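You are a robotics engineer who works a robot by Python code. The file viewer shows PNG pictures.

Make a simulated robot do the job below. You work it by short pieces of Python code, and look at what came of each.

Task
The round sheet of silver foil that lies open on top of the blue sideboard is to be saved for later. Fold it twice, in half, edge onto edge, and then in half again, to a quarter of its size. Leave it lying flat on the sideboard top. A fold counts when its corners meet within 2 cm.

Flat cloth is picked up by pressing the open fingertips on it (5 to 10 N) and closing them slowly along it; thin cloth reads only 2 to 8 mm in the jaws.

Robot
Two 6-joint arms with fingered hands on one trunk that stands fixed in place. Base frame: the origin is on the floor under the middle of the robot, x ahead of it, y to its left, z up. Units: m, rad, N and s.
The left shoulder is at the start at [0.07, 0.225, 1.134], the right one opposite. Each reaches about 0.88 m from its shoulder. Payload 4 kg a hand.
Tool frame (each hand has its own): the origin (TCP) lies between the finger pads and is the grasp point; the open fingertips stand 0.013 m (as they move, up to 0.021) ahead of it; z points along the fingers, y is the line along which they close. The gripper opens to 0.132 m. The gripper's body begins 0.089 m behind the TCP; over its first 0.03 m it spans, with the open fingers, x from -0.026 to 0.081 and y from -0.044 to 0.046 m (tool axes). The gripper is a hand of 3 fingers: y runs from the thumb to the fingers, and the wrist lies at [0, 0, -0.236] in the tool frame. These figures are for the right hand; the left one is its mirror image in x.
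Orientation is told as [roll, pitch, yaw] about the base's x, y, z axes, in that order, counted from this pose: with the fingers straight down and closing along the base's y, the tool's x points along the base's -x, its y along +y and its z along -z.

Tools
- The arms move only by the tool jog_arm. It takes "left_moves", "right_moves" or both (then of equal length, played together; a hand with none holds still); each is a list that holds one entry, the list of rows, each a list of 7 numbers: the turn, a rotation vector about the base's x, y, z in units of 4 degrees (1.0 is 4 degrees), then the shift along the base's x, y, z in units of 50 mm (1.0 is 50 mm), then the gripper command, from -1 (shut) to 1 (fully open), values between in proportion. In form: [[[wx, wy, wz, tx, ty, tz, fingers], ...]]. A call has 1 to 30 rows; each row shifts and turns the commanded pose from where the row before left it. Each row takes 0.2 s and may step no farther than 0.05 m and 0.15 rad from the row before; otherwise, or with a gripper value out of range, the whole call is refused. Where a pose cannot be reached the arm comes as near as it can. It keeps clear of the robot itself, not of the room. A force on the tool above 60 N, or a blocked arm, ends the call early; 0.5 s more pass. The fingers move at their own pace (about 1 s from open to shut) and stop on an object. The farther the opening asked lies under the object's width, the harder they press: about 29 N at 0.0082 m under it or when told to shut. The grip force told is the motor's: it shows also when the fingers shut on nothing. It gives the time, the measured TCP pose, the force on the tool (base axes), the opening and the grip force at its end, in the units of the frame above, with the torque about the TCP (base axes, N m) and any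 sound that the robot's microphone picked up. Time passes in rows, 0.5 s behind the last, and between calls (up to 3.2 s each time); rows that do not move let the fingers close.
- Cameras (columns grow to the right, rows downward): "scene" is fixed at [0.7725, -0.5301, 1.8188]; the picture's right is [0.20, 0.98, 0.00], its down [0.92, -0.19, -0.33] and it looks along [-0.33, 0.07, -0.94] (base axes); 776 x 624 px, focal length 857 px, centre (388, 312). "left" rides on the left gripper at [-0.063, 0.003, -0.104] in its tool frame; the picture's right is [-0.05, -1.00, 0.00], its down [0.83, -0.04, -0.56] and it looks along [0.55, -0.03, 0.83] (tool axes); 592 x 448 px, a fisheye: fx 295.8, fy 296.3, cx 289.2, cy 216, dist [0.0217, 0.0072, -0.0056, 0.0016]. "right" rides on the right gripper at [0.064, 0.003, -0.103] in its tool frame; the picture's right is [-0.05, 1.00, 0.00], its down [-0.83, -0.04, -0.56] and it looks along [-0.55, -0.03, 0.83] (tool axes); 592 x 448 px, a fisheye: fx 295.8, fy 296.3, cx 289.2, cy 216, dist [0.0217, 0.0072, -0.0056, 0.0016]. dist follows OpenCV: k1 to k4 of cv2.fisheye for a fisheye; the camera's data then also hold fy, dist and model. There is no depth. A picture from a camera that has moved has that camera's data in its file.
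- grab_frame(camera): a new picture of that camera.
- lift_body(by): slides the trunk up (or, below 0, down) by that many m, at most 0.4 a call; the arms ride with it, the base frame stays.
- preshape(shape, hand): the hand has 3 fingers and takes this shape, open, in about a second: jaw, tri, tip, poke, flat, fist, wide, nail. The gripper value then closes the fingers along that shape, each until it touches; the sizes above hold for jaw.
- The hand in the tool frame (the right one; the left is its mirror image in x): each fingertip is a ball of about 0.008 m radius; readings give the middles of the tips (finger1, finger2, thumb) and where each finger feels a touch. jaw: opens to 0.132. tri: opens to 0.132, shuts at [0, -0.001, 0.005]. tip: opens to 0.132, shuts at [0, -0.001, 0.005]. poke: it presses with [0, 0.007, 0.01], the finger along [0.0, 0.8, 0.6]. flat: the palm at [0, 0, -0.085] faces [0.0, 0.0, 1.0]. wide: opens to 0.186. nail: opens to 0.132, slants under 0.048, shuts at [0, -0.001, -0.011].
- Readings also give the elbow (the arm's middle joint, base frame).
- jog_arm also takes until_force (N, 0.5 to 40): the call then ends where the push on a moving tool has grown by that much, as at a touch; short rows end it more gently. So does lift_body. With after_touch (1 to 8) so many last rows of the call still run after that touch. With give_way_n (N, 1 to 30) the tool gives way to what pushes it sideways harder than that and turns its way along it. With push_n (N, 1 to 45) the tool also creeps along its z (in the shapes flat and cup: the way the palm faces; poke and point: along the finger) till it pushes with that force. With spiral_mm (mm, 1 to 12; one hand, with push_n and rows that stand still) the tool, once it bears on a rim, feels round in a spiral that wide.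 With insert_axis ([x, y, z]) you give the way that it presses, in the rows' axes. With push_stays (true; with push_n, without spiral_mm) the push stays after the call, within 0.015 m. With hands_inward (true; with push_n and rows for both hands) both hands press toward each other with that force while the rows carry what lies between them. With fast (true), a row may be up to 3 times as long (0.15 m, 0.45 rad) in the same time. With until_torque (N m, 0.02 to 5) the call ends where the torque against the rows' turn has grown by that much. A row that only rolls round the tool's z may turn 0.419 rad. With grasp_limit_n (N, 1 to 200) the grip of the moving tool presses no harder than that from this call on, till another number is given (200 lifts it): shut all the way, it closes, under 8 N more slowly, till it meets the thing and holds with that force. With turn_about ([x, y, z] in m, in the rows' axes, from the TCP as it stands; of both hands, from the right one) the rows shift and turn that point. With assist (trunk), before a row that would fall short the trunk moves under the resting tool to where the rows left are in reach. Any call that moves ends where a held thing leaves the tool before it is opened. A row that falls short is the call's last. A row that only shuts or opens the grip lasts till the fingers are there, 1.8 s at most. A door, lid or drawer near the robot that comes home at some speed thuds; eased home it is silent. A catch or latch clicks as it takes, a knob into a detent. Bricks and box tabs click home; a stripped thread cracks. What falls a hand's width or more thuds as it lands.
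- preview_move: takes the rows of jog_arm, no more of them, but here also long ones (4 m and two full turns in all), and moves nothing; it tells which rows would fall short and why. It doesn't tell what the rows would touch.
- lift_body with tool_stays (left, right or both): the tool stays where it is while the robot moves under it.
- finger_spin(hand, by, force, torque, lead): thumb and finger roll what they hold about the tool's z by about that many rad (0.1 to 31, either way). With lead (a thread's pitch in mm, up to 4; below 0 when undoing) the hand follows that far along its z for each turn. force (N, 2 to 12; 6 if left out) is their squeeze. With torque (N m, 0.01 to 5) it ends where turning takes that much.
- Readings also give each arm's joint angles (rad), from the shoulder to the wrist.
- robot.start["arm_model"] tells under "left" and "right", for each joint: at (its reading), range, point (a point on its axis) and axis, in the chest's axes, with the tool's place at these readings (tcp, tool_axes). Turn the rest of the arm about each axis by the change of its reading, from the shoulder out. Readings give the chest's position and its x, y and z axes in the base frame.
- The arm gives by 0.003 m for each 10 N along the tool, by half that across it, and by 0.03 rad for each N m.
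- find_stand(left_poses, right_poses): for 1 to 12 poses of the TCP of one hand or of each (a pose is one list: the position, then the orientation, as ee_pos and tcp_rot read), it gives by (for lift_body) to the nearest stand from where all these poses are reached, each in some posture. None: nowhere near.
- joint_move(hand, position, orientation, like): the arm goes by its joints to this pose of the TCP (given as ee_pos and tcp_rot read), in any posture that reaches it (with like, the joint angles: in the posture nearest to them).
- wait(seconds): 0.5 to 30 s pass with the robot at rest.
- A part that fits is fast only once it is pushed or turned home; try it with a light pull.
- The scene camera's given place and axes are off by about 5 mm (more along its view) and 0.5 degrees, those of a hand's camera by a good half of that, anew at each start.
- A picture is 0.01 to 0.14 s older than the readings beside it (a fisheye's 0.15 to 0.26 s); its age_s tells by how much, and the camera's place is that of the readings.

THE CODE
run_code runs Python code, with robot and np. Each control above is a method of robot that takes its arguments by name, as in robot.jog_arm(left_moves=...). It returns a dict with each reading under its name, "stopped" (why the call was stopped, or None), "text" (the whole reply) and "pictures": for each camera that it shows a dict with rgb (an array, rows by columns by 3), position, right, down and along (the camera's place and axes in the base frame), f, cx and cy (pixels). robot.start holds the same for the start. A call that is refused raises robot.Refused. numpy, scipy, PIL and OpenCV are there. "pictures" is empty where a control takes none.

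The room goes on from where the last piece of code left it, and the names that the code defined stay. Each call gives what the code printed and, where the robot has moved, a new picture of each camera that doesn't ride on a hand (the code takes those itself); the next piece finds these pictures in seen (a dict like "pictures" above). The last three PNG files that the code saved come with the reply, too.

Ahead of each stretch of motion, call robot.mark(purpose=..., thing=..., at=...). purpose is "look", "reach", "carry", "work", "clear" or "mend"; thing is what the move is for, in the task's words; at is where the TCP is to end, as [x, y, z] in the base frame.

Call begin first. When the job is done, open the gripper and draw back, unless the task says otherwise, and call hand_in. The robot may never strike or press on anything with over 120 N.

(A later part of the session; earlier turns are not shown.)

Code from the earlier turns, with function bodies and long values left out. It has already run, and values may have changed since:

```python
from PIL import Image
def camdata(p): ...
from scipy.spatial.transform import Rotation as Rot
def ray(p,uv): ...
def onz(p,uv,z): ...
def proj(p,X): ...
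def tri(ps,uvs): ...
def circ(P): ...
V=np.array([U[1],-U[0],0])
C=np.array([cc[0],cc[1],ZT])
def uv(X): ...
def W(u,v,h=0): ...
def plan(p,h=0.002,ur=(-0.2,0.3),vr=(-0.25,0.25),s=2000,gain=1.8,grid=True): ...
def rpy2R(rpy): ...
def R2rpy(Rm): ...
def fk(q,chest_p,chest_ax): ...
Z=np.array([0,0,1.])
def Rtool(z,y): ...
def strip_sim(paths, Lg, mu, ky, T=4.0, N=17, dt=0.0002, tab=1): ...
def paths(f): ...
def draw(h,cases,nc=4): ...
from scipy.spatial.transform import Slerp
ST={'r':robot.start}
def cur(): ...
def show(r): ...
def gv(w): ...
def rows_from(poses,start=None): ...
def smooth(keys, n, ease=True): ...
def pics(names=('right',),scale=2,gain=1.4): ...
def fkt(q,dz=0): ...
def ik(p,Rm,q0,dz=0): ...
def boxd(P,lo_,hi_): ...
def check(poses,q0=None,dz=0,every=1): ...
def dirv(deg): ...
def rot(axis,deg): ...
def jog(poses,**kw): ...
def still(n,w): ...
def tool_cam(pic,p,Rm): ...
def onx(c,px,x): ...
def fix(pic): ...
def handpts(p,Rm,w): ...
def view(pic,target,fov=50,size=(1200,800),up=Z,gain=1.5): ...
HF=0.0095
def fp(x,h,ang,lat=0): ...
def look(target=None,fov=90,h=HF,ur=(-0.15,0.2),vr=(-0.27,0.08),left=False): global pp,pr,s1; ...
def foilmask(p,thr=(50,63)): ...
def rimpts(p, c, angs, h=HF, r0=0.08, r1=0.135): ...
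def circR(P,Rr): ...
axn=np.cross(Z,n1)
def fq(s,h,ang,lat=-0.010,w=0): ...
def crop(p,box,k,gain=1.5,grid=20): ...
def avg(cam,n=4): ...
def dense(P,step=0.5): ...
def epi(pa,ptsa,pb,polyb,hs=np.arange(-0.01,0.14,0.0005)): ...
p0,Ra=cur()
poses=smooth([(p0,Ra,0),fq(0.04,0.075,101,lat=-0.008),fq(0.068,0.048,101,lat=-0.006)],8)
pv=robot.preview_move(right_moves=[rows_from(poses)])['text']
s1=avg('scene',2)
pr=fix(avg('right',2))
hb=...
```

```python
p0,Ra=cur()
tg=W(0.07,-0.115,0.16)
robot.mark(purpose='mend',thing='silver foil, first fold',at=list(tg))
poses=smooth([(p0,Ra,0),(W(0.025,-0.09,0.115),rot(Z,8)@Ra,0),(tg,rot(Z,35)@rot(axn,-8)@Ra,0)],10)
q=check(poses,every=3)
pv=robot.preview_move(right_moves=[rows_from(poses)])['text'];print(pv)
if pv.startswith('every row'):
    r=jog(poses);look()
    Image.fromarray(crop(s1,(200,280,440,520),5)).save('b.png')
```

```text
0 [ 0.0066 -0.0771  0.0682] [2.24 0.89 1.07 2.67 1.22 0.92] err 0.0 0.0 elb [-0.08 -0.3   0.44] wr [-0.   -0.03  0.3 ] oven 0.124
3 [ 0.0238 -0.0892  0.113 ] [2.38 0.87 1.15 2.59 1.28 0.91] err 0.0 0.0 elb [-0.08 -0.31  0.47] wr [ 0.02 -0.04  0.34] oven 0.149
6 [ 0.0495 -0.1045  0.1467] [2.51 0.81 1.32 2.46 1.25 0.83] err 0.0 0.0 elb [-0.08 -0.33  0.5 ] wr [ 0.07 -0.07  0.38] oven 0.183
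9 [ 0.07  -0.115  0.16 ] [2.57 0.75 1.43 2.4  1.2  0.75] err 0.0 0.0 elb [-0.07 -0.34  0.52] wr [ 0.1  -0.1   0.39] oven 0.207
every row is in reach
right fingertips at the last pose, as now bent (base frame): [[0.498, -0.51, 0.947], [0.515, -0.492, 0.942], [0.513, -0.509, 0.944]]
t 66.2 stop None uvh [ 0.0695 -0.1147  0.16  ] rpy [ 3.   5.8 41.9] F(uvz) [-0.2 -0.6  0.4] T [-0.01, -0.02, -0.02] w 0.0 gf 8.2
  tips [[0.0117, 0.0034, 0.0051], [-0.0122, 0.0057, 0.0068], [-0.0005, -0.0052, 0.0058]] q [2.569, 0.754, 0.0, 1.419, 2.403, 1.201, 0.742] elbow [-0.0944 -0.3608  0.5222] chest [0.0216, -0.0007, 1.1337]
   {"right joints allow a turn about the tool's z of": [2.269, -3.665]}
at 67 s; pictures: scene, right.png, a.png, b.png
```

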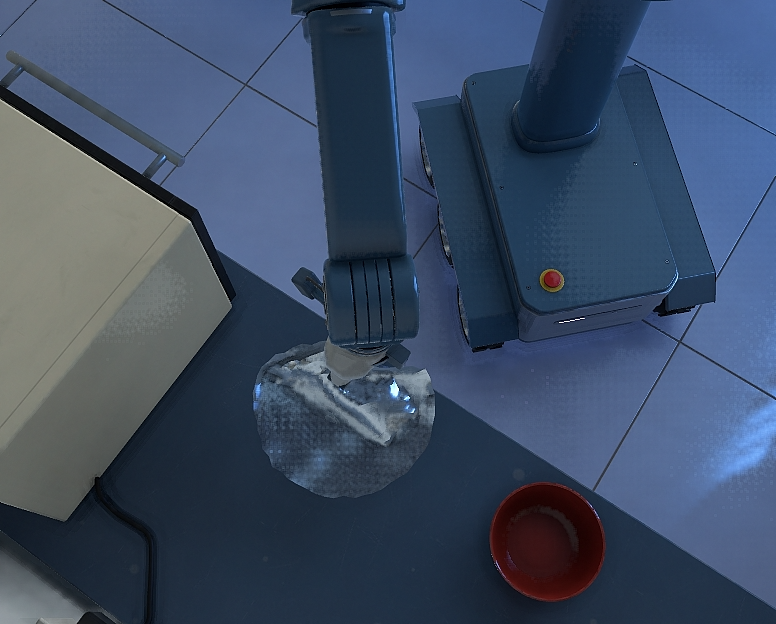

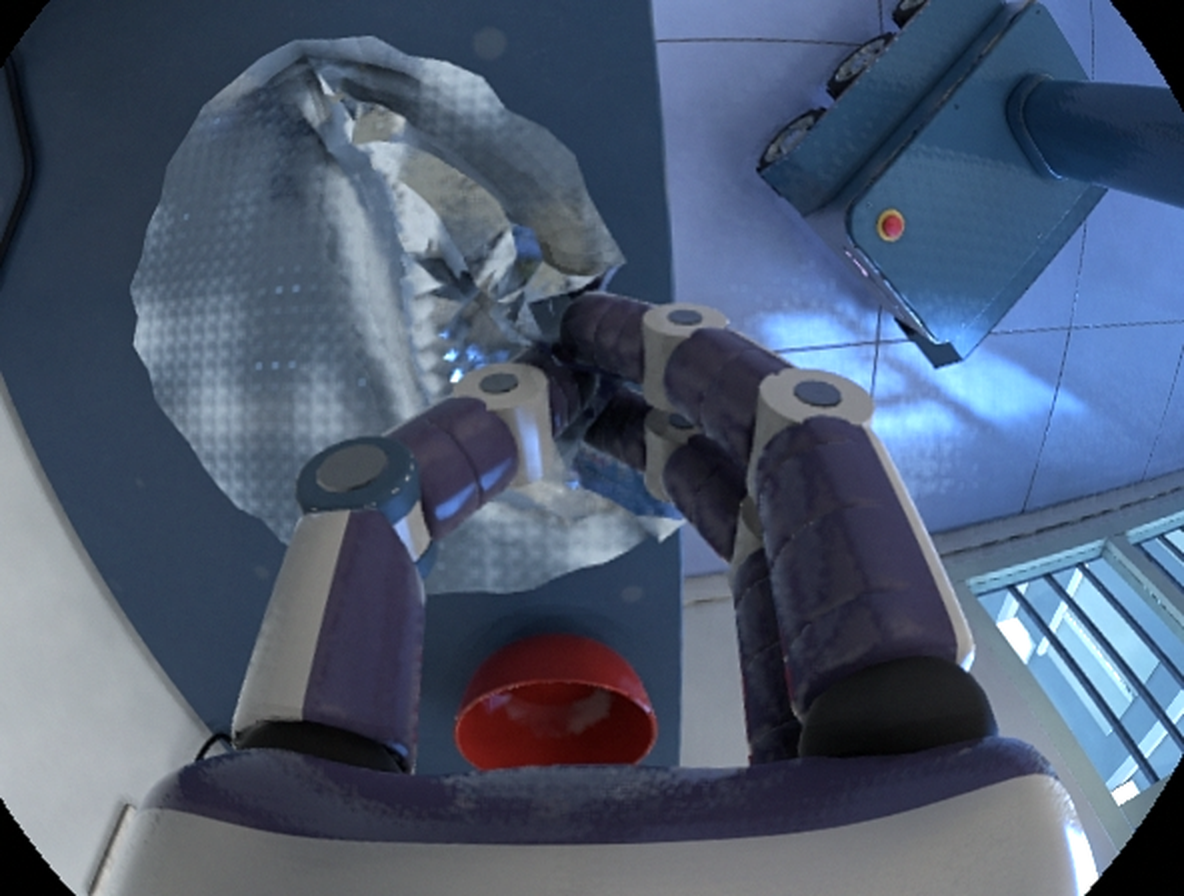

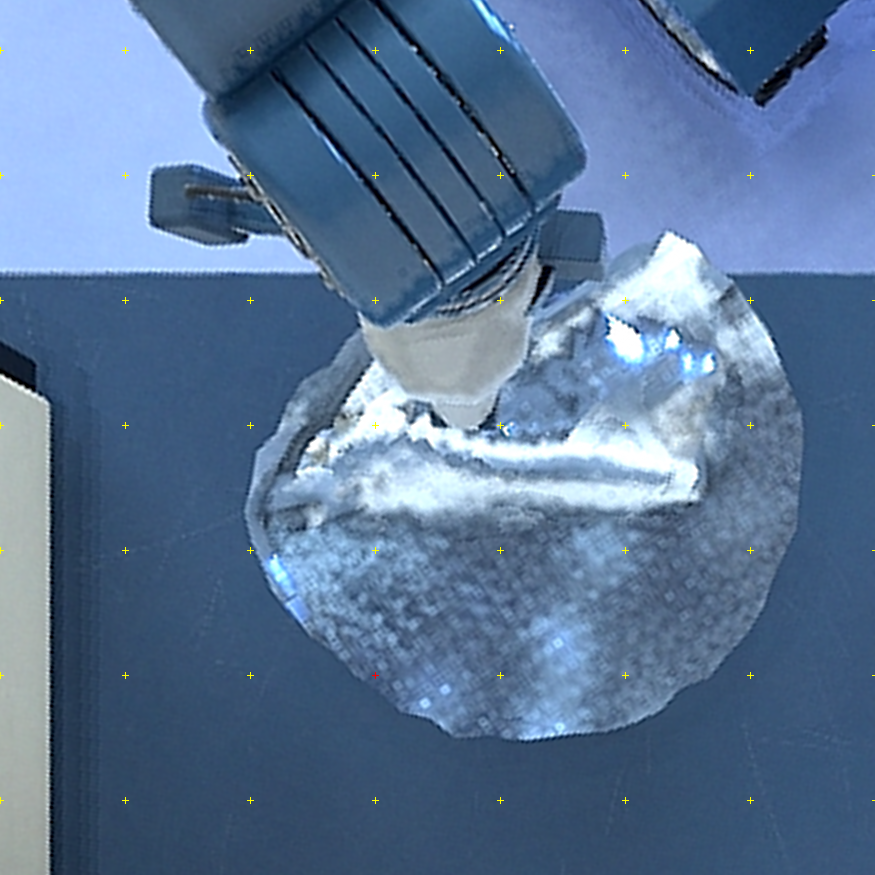

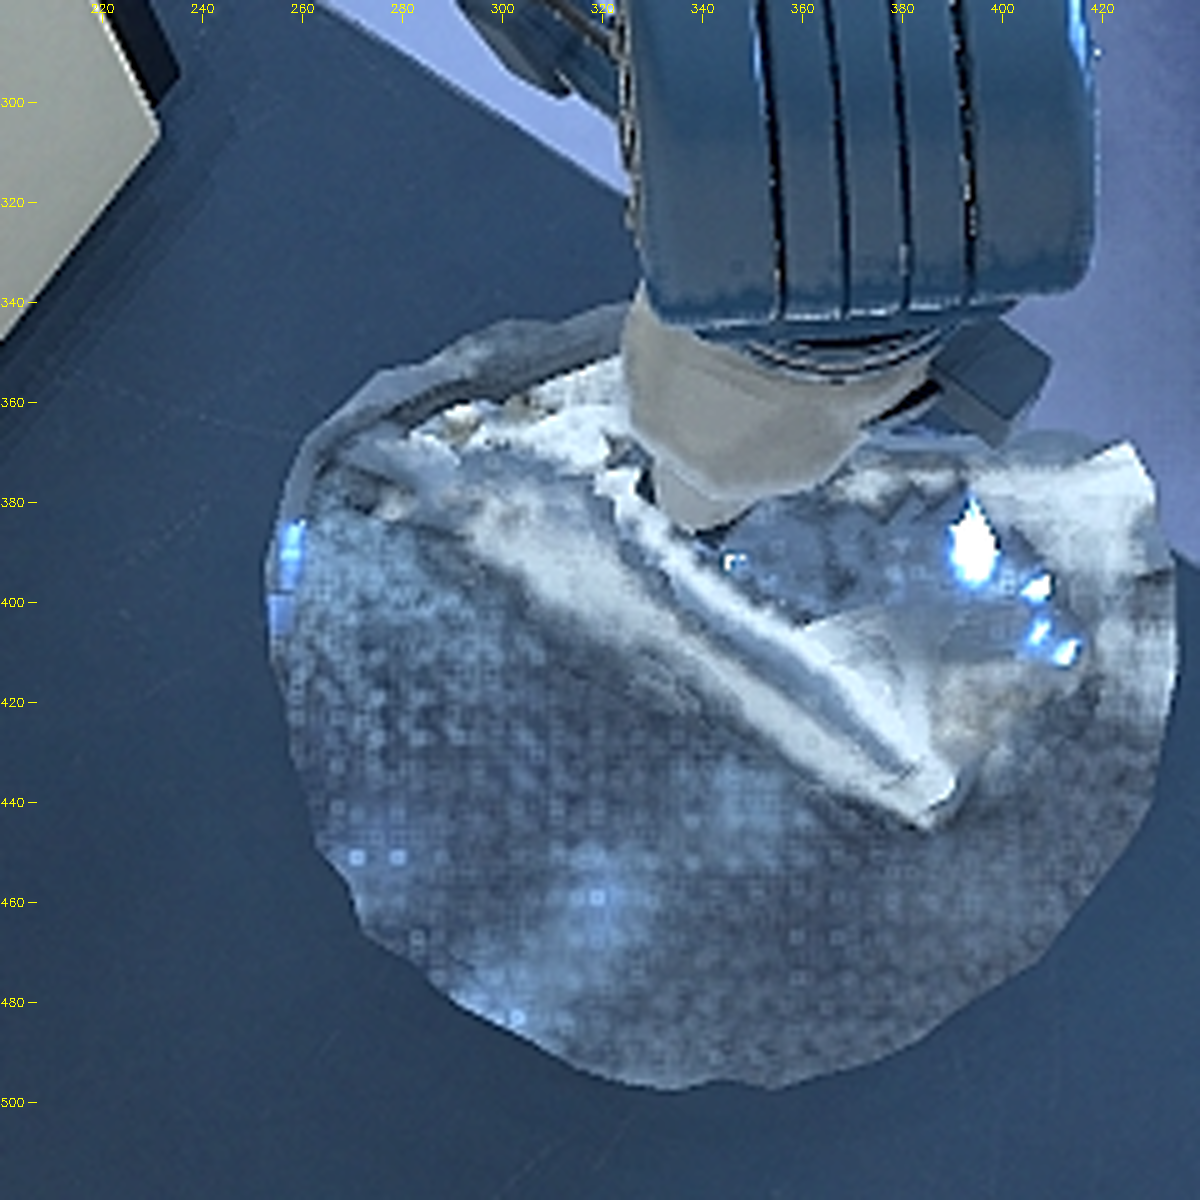

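```python
s1=avg('scene',2);pr=fix(avg('right',2))
Image.fromarray(crop(pr,(50,5,360,315),4,1.3)).save('b.png')
Image.fromarray(crop(s1,(240,325,450,510),6)).save('a.png')
SA=(s1,pr,cur())
print(uv(pr['position']))
```

```text
[[ 0.0216 -0.1128  0.2694]]
at 71 s; pictures: b.png, a.png
```

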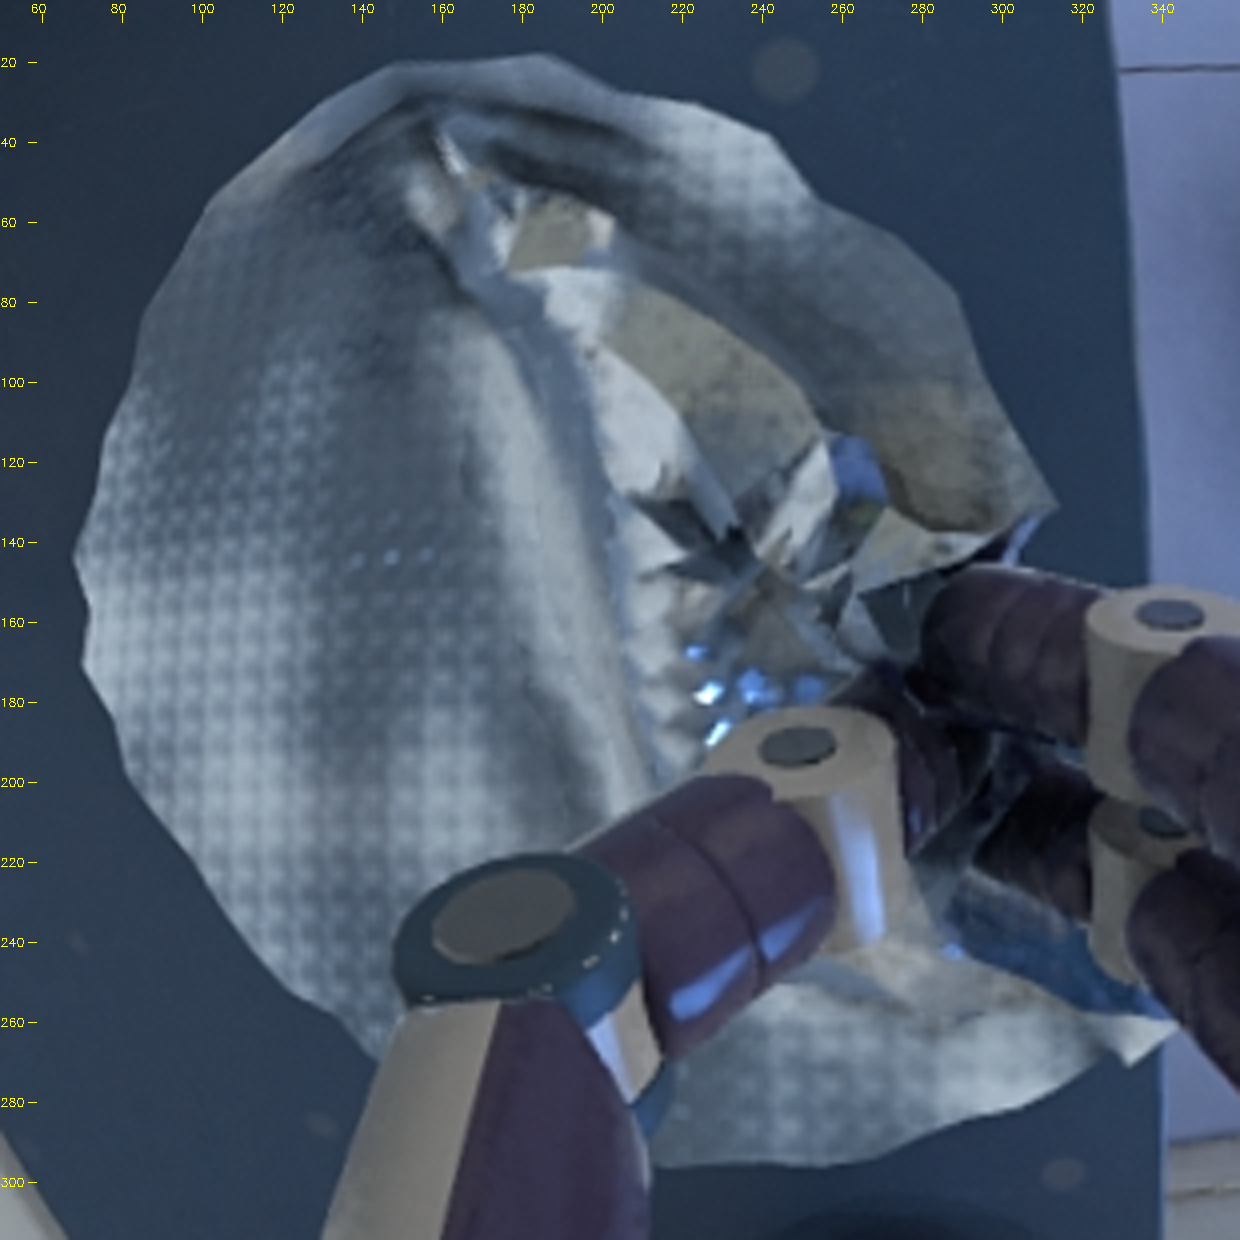

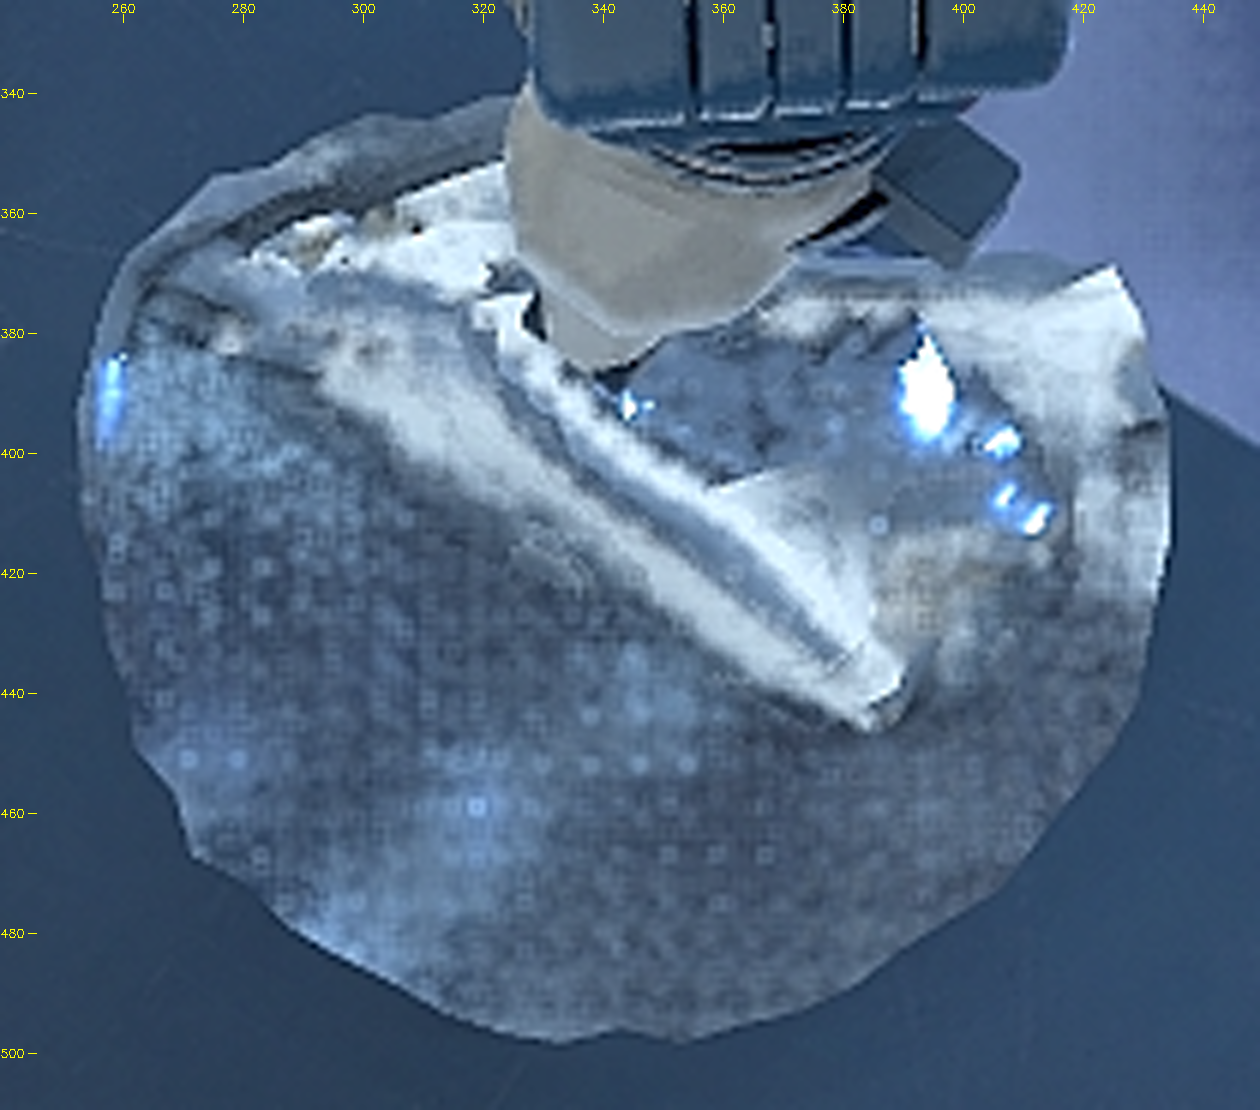

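```python
hb=[[(314,131),(298,103),(289,78),(273,63),(254,55),(241,38),(223,30),(203,27),(186,18),(168,19),(149,20),(131,29),(115,44),(101,56),(95,68),(85,84),(82,100),(76,114),(74,129),(68,144),(72,157),(70,171),(78,185),(82,199),(96,217),(110,238),(122,252),(133,258),(144,269)],[(212,296),(240,295),(255,296),(272,293),(288,285),(303,282),(327,267),(332,271),(343,260)]]
epi(s1,[(324,340),(302,343),(287,352),(275,354),(260,368),(255,380),(252,395),(256,425),(262,449),(271,467),(288,479),(315,494),(333,499),(353,499),(380,490),(406,473),(428,444),(434,413),(433,390),(425,369)],pr,hb,hs=np.arange(0.0,0.22,0.0005))
for a,b in [((262,449),(68,144)),((271,467),(70,171)),((260,368),(149,20)),((275,354),(186,18)),((302,343),(241,38)),((425,369),(343,260)),((265,372),(155,29))]:
    X,e=tri([s1,pr],[a,b]);print(a,uv(X),e)
print(uv(cur()[0]),[uv(C+cur()[1][:,i])[0] for i in range(3)])
```

```text
(324, 340) [[0.0184, -0.1138, 0.1175]]
(302, 343) [[0.001, -0.0966, 0.121]]
(287, 352) [[-0.0078, -0.0796, 0.117], [0.0147, -0.0644, 0.2]]
(275, 354) [[-0.0109, -0.0662, 0.1405], [-0.0048, -0.0625, 0.162]]
(260, 368) []
(255, 380) []
(252, 395) [[-0.0426, -0.0323, 0.0005], [-0.0423, -0.0322, 0.0015], [-0.0421, -0.0321, 0.0025], [-0.017, -0.0214, 0.094]]
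(256, 425) [[0.0098, 0.0044, 0.105]]
(262, 449) [[0.0302, 0.0217, 0.1015]]
(271, 467) [[0.0496, 0.0319, 0.1]]
(288, 479) [[0.0728, 0.0322, 0.102]]
(315, 494) [[0.1052, 0.0286, 0.0955]]
(333, 499) [[0.1242, 0.0222, 0.095]]
(353, 499) [[0.1419, 0.0101, 0.094]]
(380, 490) []
(406, 473) [[0.1743, -0.0441, 0.098]]
(428, 444) [[0.1769, -0.0838, 0.098]]
(434, 413) [[0.164, -0.1155, 0.1025]]
(433, 390) [[0.1497, -0.1351, 0.1095]]
(425, 369) []
(262, 449) [[0.0347 0.0217 0.1118]] [array([2. , 0.6]), array([-2.1, -2.7])]
(271, 467) [[0.0531 0.0314 0.1069]] [array([2. , 0.4]), array([-2.1, -2.4])]
(260, 368) [[-0.0218 -0.0492  0.1098]] [array([1.4, 0.9]), array([-0.9, -3.2])]
(275, 354) [[-0.0164 -0.0709  0.1143]] [array([1.3, 0.8]), array([-0.9, -3.2])]
(302, 343) [[ 0.0009 -0.0975  0.1175]] [array([0.7, 0.1]), array([-0.8, -1.4])]
(425, 369) [[ 0.1312 -0.1435  0.1258]] [array([-1.4,  1.8]), array([4. , 0.3])]
(265, 372) [[-0.0167 -0.0496  0.1036]] [array([1. , 0.6]), array([-0.7, -2.2])]
[[ 0.0695 -0.1147  0.16  ]] [array([-0.9937, -0.0465,  0.1018]), array([ 0.0521, -0.9973,  0.0527]), array([-0.0991, -0.0577, -0.9934])]
at 71 s; pictures: none, as the robot has not moved
```

```python
p0,Ra=cur()
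Rv=Rtool(-Z,-V)
tg=W(0.06,-0.095,0.07)
robot.mark(purpose='mend',thing='silver foil',at=list(tg))
Rm=Slerp([0,1],Rot.from_matrix([Ra,Rv]))(0.7).as_matrix()
poses=smooth([(p0,Ra,0),(tg,Rm,0)],7)+[(tg,Rm,0.04)]
poses+=smooth([(tg,Rm,.04),(tg+Z*0.035,Rv,.04),(W(0.066,-0.08,0.12),Rv,.035)],5)
pv=robot.preview_move(right_moves=[rows_from(poses)])['text'];print(pv)
if pv.startswith('every row'):
    r=jog(poses);look()
    Image.fromarray(crop(s1,(200,300,440,540),5)).save('b.png')
```

```text
every row is in reach
right fingertips at the last pose, as now bent (base frame): [[0.521, -0.537, 0.905], [0.537, -0.519, 0.903], [0.536, -0.535, 0.904]]
t 74.6 stop None uvh [ 0.0666 -0.0789  0.1205] rpy [-0.2  0.  44.7] F(uvz) [ 1.2  0.9 -0.1] T [0.03, 0.04, 0.03] w 0.0358 gf 0.1
  tips [[0.0121, 0.0253, 0.0048], [-0.0122, 0.0252, 0.0055], [-0.0002, -0.0276, 0.0044]] q [2.48, 0.817, 0.0, 1.353, 2.424, 1.045, 0.611] elbow [-0.1007 -0.3405  0.497 ] chest [0.022, -0.0006, 1.1337]
   {"right joints allow a turn about the tool's z of": [2.443, -3.491]}
at 75 s; pictures: scene, right.png, a.png, b.png
```

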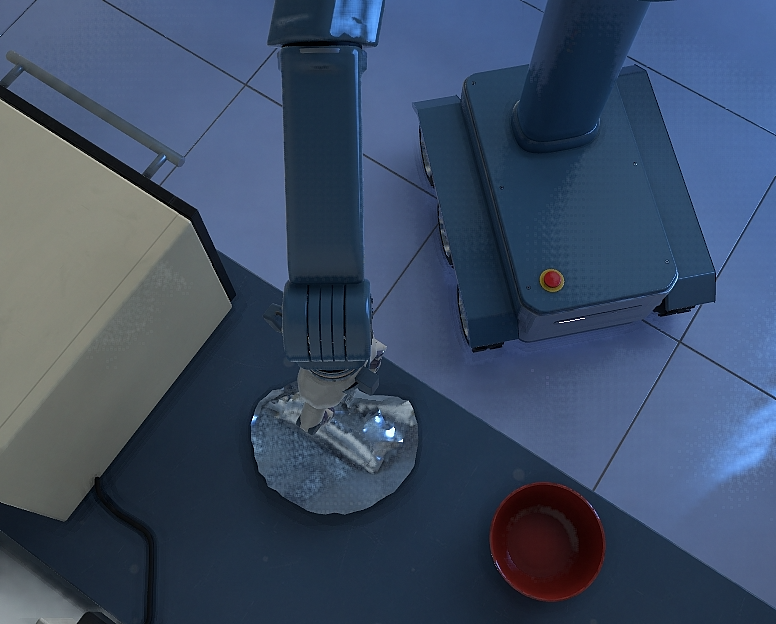

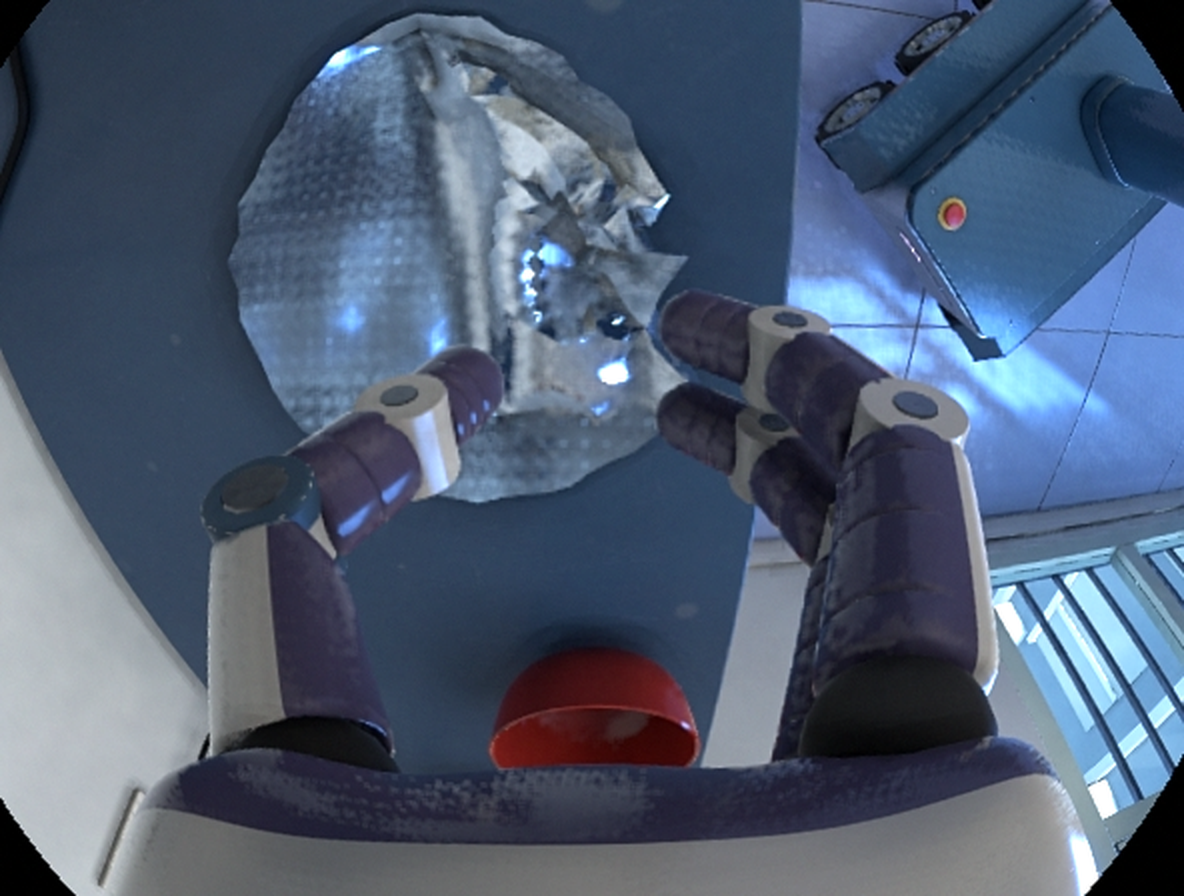

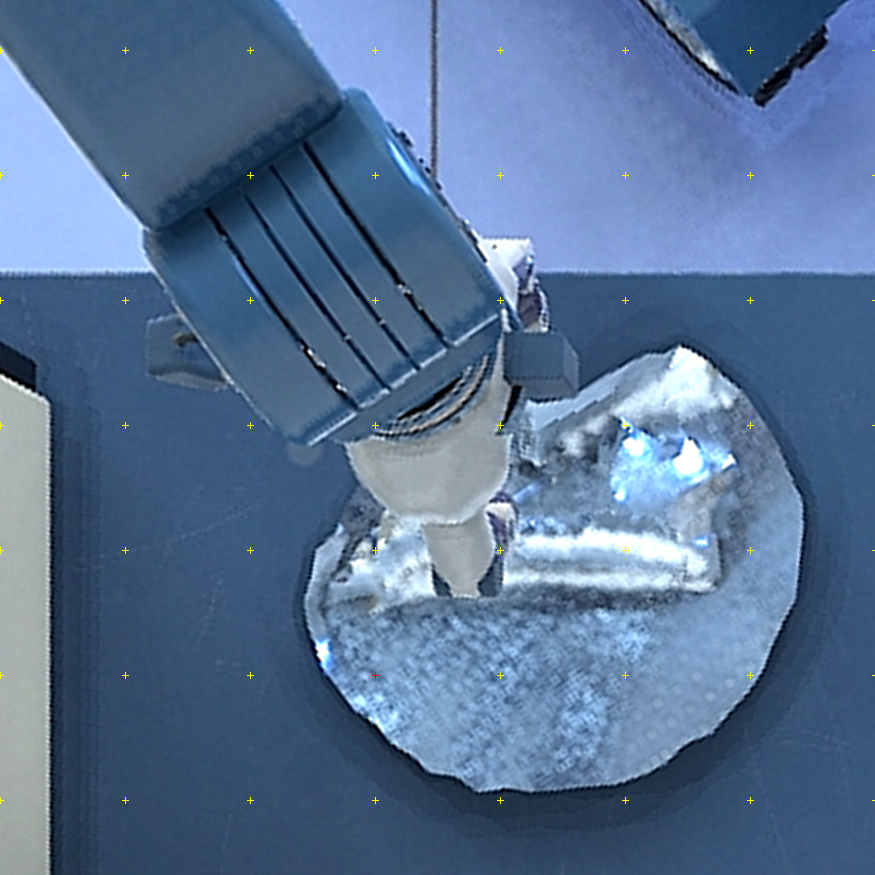

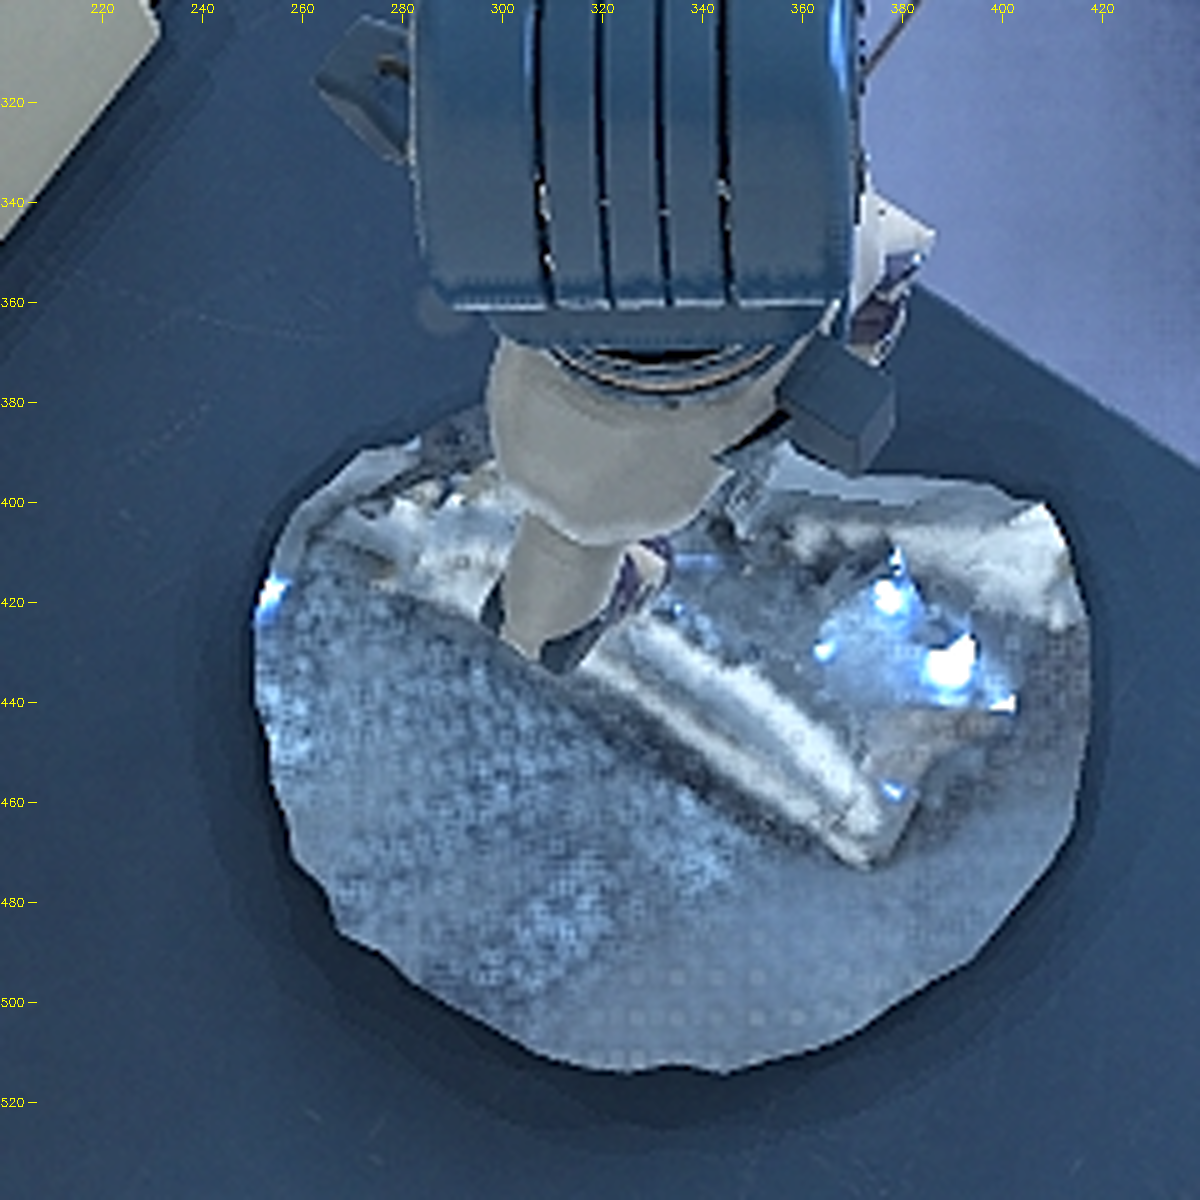

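```python
HB=0.0195   # height of a fingertip's middle when it bears on one layer
def pinpose(pin,ydir,w,gap=0.0015,h=0.0,by='thumb'):
    o=w/2+0.009
    if by=='thumb':
        tau=np.arcsin(min(0.15,(gap+0.0014)/(2*o)));tip=np.array([0,-o,0.004])
    else:
        tau=-np.arcsin(np.clip((gap-0.0014)/(2*o),-0.15,0.15));tip=np.array([0,o,0.0053])
    Rm=Rtool(-Z*np.cos(tau)+ydir*np.sin(tau),ydir*np.cos(tau)+Z*np.sin(tau))
    return (W(pin[0],pin[1],HB+h)-Rm@tip,Rm,w)
def thumb_h():
    p,Rm=cur();return [uv(p+Rm@np.array(t))[0] for t in ST['r']['right_fingertips']]
pin=(0.066,-0.024);yd=-V
p0,Ra=cur()
robot.mark(purpose='mend',thing='silver foil, smooth it flat',at=list(pinpose(pin,yd,0.132)[0]))
poses=smooth([(p0,Ra,.035),pinpose(pin,yd,0.012,h=0.06),pinpose(pin,yd,0.012,h=0.004)],10)
pv=robot.preview_move(right_moves=[rows_from(poses)])['text'];print(pv)
if pv.startswith('every row'):
    r=jog(poses);print(thumb_h())
    r=robot.jog_arm(right_moves=[still(3,.012)],push_n=3);show(r);print(thumb_h())
    look()
```

```text
right hand would fall short: row 5, 7, 9 (row 5: joint 4 at its end (1 is at the shoulder); short by 0.003 m and 0.017 rad; another posture of the arm reaches the last pose; with assist the robot looks for a place from which the rows are in reach)
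right fingertips at the last pose, as now bent (base frame): [[0.534, -0.551, 0.816], [0.551, -0.534, 0.816], [0.579, -0.58, 0.812]]
at 75 s; pictures: scene
```

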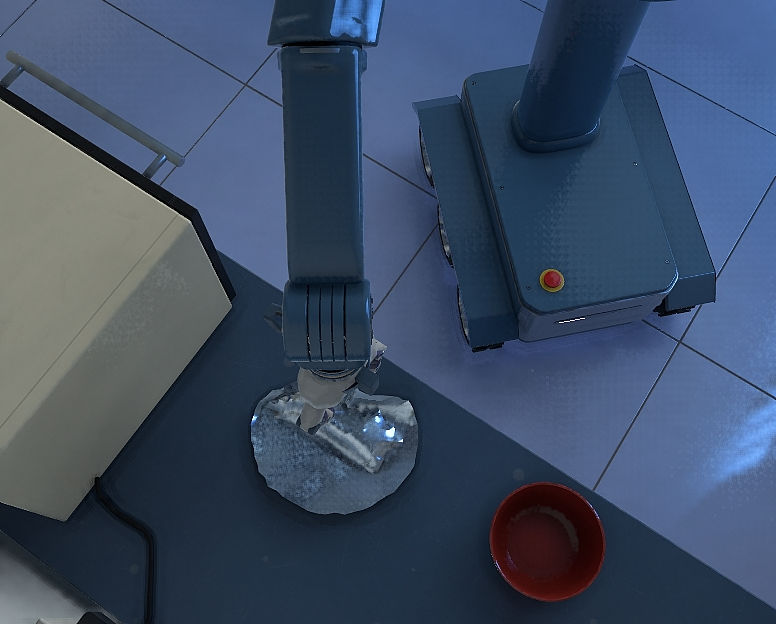

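```python
pin=(0.066,-0.026)
p0,Ra=cur()
pa=pinpose(pin,yd,0.012,h=0.0)
poses=smooth([(p0,Ra,.035),(pa[0]+Z*0.098,Rv,0.012)],4)
pv=robot.preview_move(right_moves=[rows_from(poses)])['text'];print(pv)
print(ik(pa[0],pa[1],ST['r']['right_joint angles'],-0.08))
if pv.startswith('every row'):
    r=jog(poses)
    r=robot.lift_body(by=-0.08);show(r);DZ=-0.08
    p0,Ra=cur()
    poses=smooth([(p0,Ra,.012),pinpose(pin,yd,0.012,h=0.003)],3)
    pv=robot.preview_move(right_moves=[rows_from(poses)])['text'];print(pv)
    if pv.startswith('every row'):
        r=jog(poses);print(thumb_h())
        r=robot.jog_arm(right_moves=[still(3,.012)],push_n=3);show(r);print(thumb_h())
    look()
```

```text
every row is in reach
right fingertips at the last pose, as now bent (base frame): [[0.533, -0.55, 0.907], [0.55, -0.533, 0.907], [0.578, -0.579, 0.909]]
(array([2.16734629, 0.713923  , 0.        , 0.93154685, 2.77014394,
       1.22187068, 0.33204836]), 3.544561099671473e-07, 2.3736406167121188e-06)
t 75.9 stop None uvh [ 0.068  -0.0423  0.1228] rpy [-0.2 -0.1 44.7] F(uvz) [0.5 0.2 0.1] T [-0.01, 0.0, -0.02] w 0.0173 gf 4.3
  tips [[0.0129, 0.0161, 0.0047], [-0.0123, 0.0151, 0.0046], [0.0, -0.0159, 0.003]] q [2.33, 0.752, 0.0, 1.124, 2.597, 1.098, 0.454] elbow [-0.0633 -0.3321  0.487 ] chest [0.0216, -0.0007, 1.1337]
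   {"right joints allow a turn about the tool's z of": [2.618, -3.316]}
t 77.4 stop None uvh [ 0.067  -0.0415  0.0432] rpy [-0.2 -0.1 44.7] F(uvz) [ 1.1  0.3 -0.3] T [0.02, 0.01, -0.02] w 0.0128 gf 0.1
  tips [[0.0125, 0.0139, 0.0052], [-0.0122, 0.0144, 0.005], [-0.0005, -0.0157, 0.004]] q [2.327, 0.747, 0.0, 1.117, 2.602, 1.101, 0.452] elbow [-0.0638 -0.3296  0.4049] chest [0.02, 0.0007, 1.0539]
every row is in reach
right fingertips at the last pose, as now bent (base frame): [[0.54, -0.558, 0.814], [0.557, -0.541, 0.814], [0.569, -0.57, 0.812]]
t 78.4 stop None uvh [ 0.0673 -0.0409  0.0274] rpy [ 6.   0.4 44.4] F(uvz) [-0.5 -0.8 -0.1] T [0.02, 0.01, -0.01] w 0.0128 gf 0.0
  tips [[0.0125, 0.0139, 0.0052], [-0.0122, 0.0144, 0.005], [-0.0005, -0.0157, 0.004]] q [2.161, 0.709, 0.0, 0.916, 2.777, 1.237, 0.333] elbow [-0.0375 -0.3188  0.3754] chest [0.0205, 0.0005, 1.0539]
   {"right joints allow a turn about the tool's z of": [2.618, -3.316]}
[array([ 0.0549, -0.0553,  0.0238]), array([ 0.0796, -0.0557,  0.0238]), array([ 0.0677, -0.0257,  0.0218])]
t 79.3 stop None uvh [ 0.0649 -0.0406  0.0253] rpy [ 5.7  0.2 44.3] F(uvz) [-0.6  0.1  2.8] T [-0.02, -0.05, -0.02] w 0.0133 gf 0.1
  tips [[0.0125, 0.0139, 0.0052], [-0.0122, 0.0144, 0.005], [0.0, -0.0141, 0.0041]] q [2.159, 0.71, 0.0, 0.918, 2.777, 1.232, 0.333] elbow [-0.0375 -0.3188  0.3754] chest [0.0201, 0.0008, 1.0539]
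   {'left_mean force': [0.02, -0.3, 0.41], 'right_mean force': [0.06, -0.26, 0.83], 'right_touch': [None, None, [-0.0028, -0.0157, 0.0145]], "right joints allow a turn about the tool's z of": [2.618, -3.316]}
[array([ 0.0525, -0.055 ,  0.0216]), array([ 0.0772, -0.0553,  0.0217]), array([ 0.0648, -0.027 ,  0.0198])]
at 79 s; pictures: scene, right.png, a.png
```

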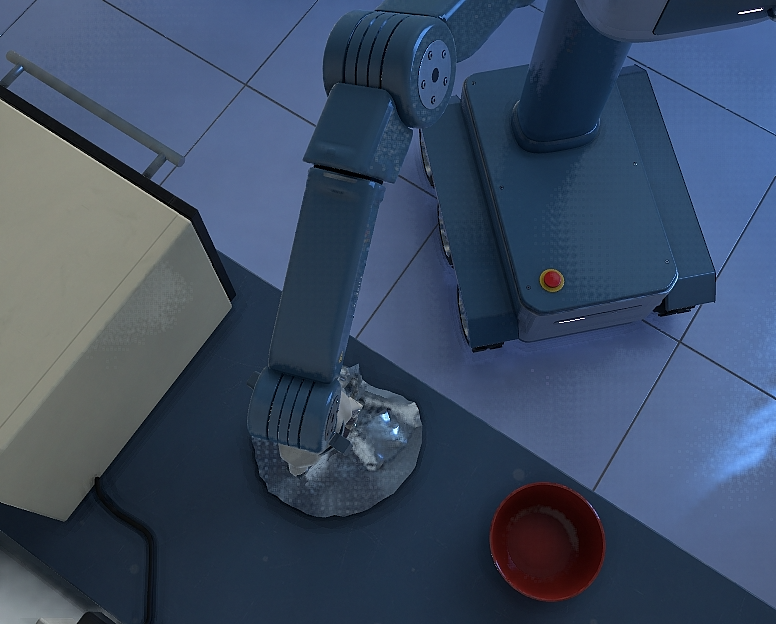

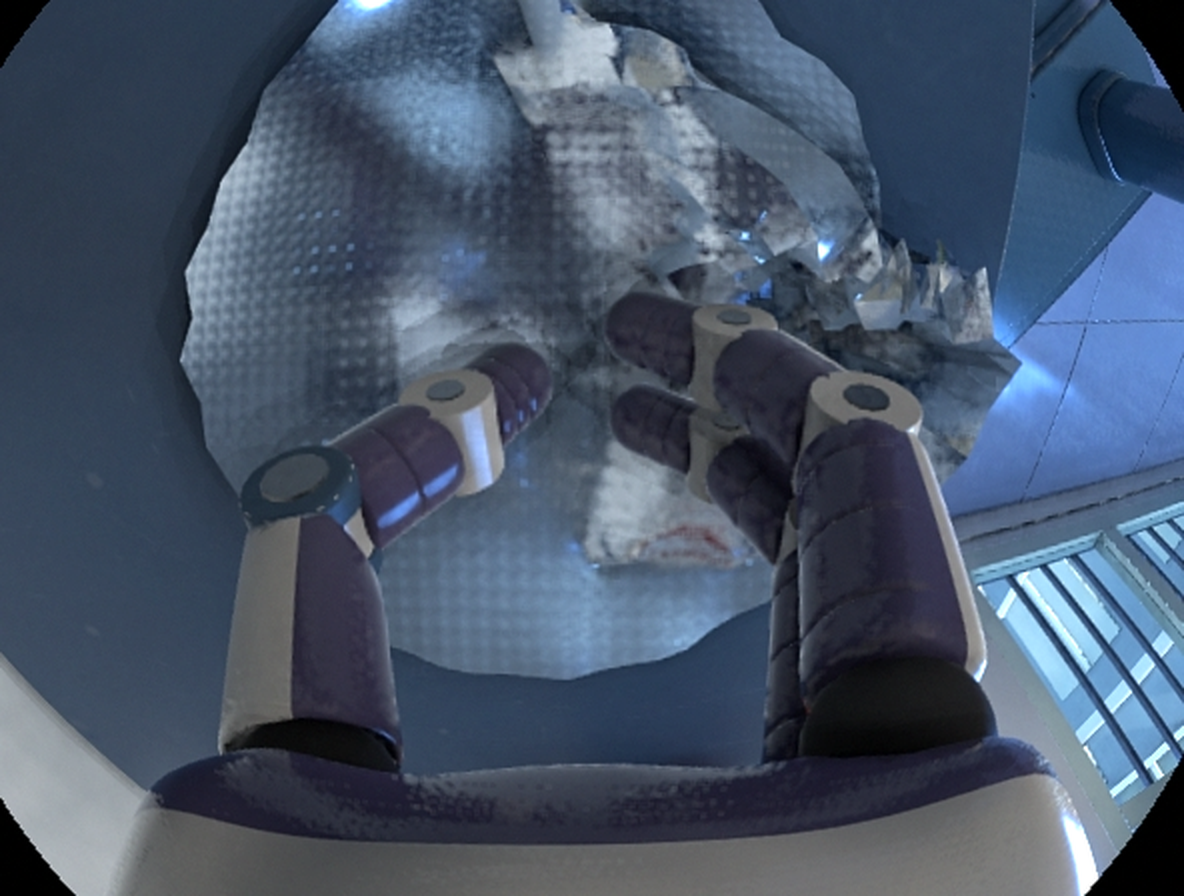

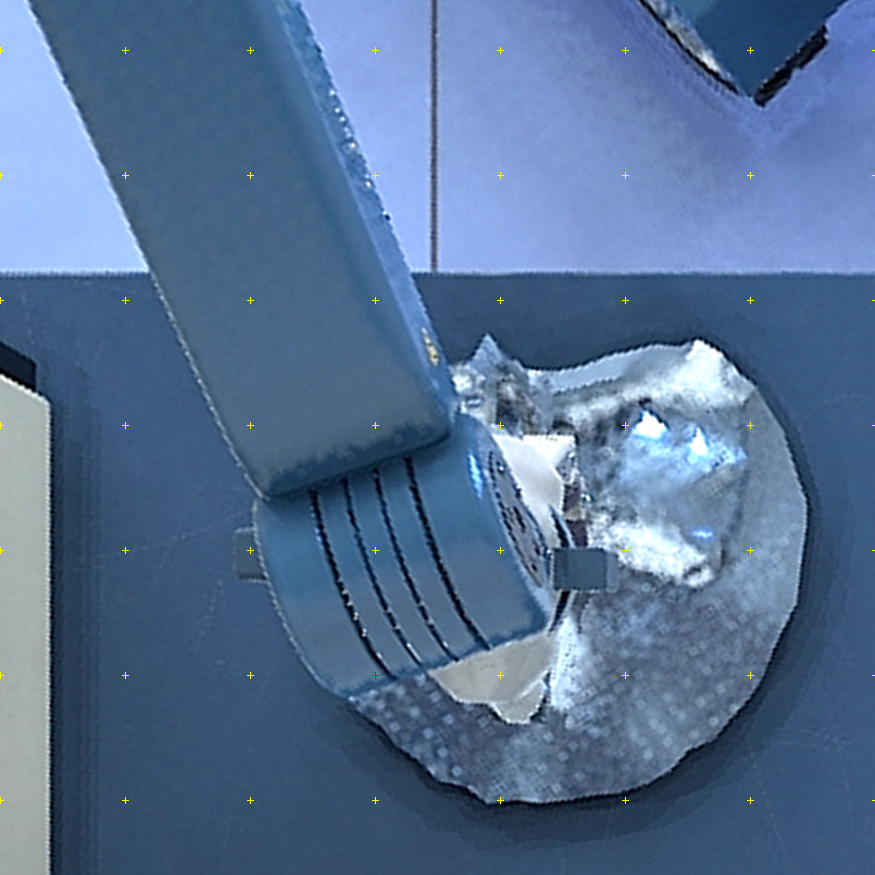

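```python
def stroke(pin,yd,w0,w1,n,by='thumb',gap=0.0015,force=3):
    ws=np.linspace(w0,w1,n+1);P=[pinpose(pin,yd,w,gap=gap,by=by) for w in ws]
    rows=rows_from(P[1:],start=P[0][:2])+still(1,w1)
    r=robot.jog_arm(right_moves=[rows],push_n=force);show(r);print(thumb_h());return r
r=stroke(pin,yd,0.012,0.125,14)
look()
Image.fromarray(plan(pr,h=HF,ur=(-0.15,0.2),vr=(-0.27,0.08),s=2500,gain=1.2)).save('b.png')
```

```text
t 82.8 stop None uvh [ 0.0682 -0.097   0.0234] rpy [ 0.8  0.2 44.6] F(uvz) [-0.6  0.1  3.7] T [-0.2, -0.17, -0.02] w 0.1257 gf 0.1
  tips [[0.0122, 0.0696, 0.0059], [-0.0127, 0.0717, 0.0052], [-0.0002, -0.0729, 0.0043]] q [2.482, 0.831, 0.0, 1.419, 2.395, 1.012, 0.656] elbow [-0.103  -0.3431  0.4191] chest [0.02, 0.0009, 1.0539]
   {"right joints allow a turn about the tool's z of": [2.269, -3.491]}
[array([ 0.0561, -0.1667,  0.0185]), array([ 0.081 , -0.1688,  0.0192]), array([ 0.0684, -0.0242,  0.0181])]
at 83 s; pictures: scene, right.png, a.png, b.png
```

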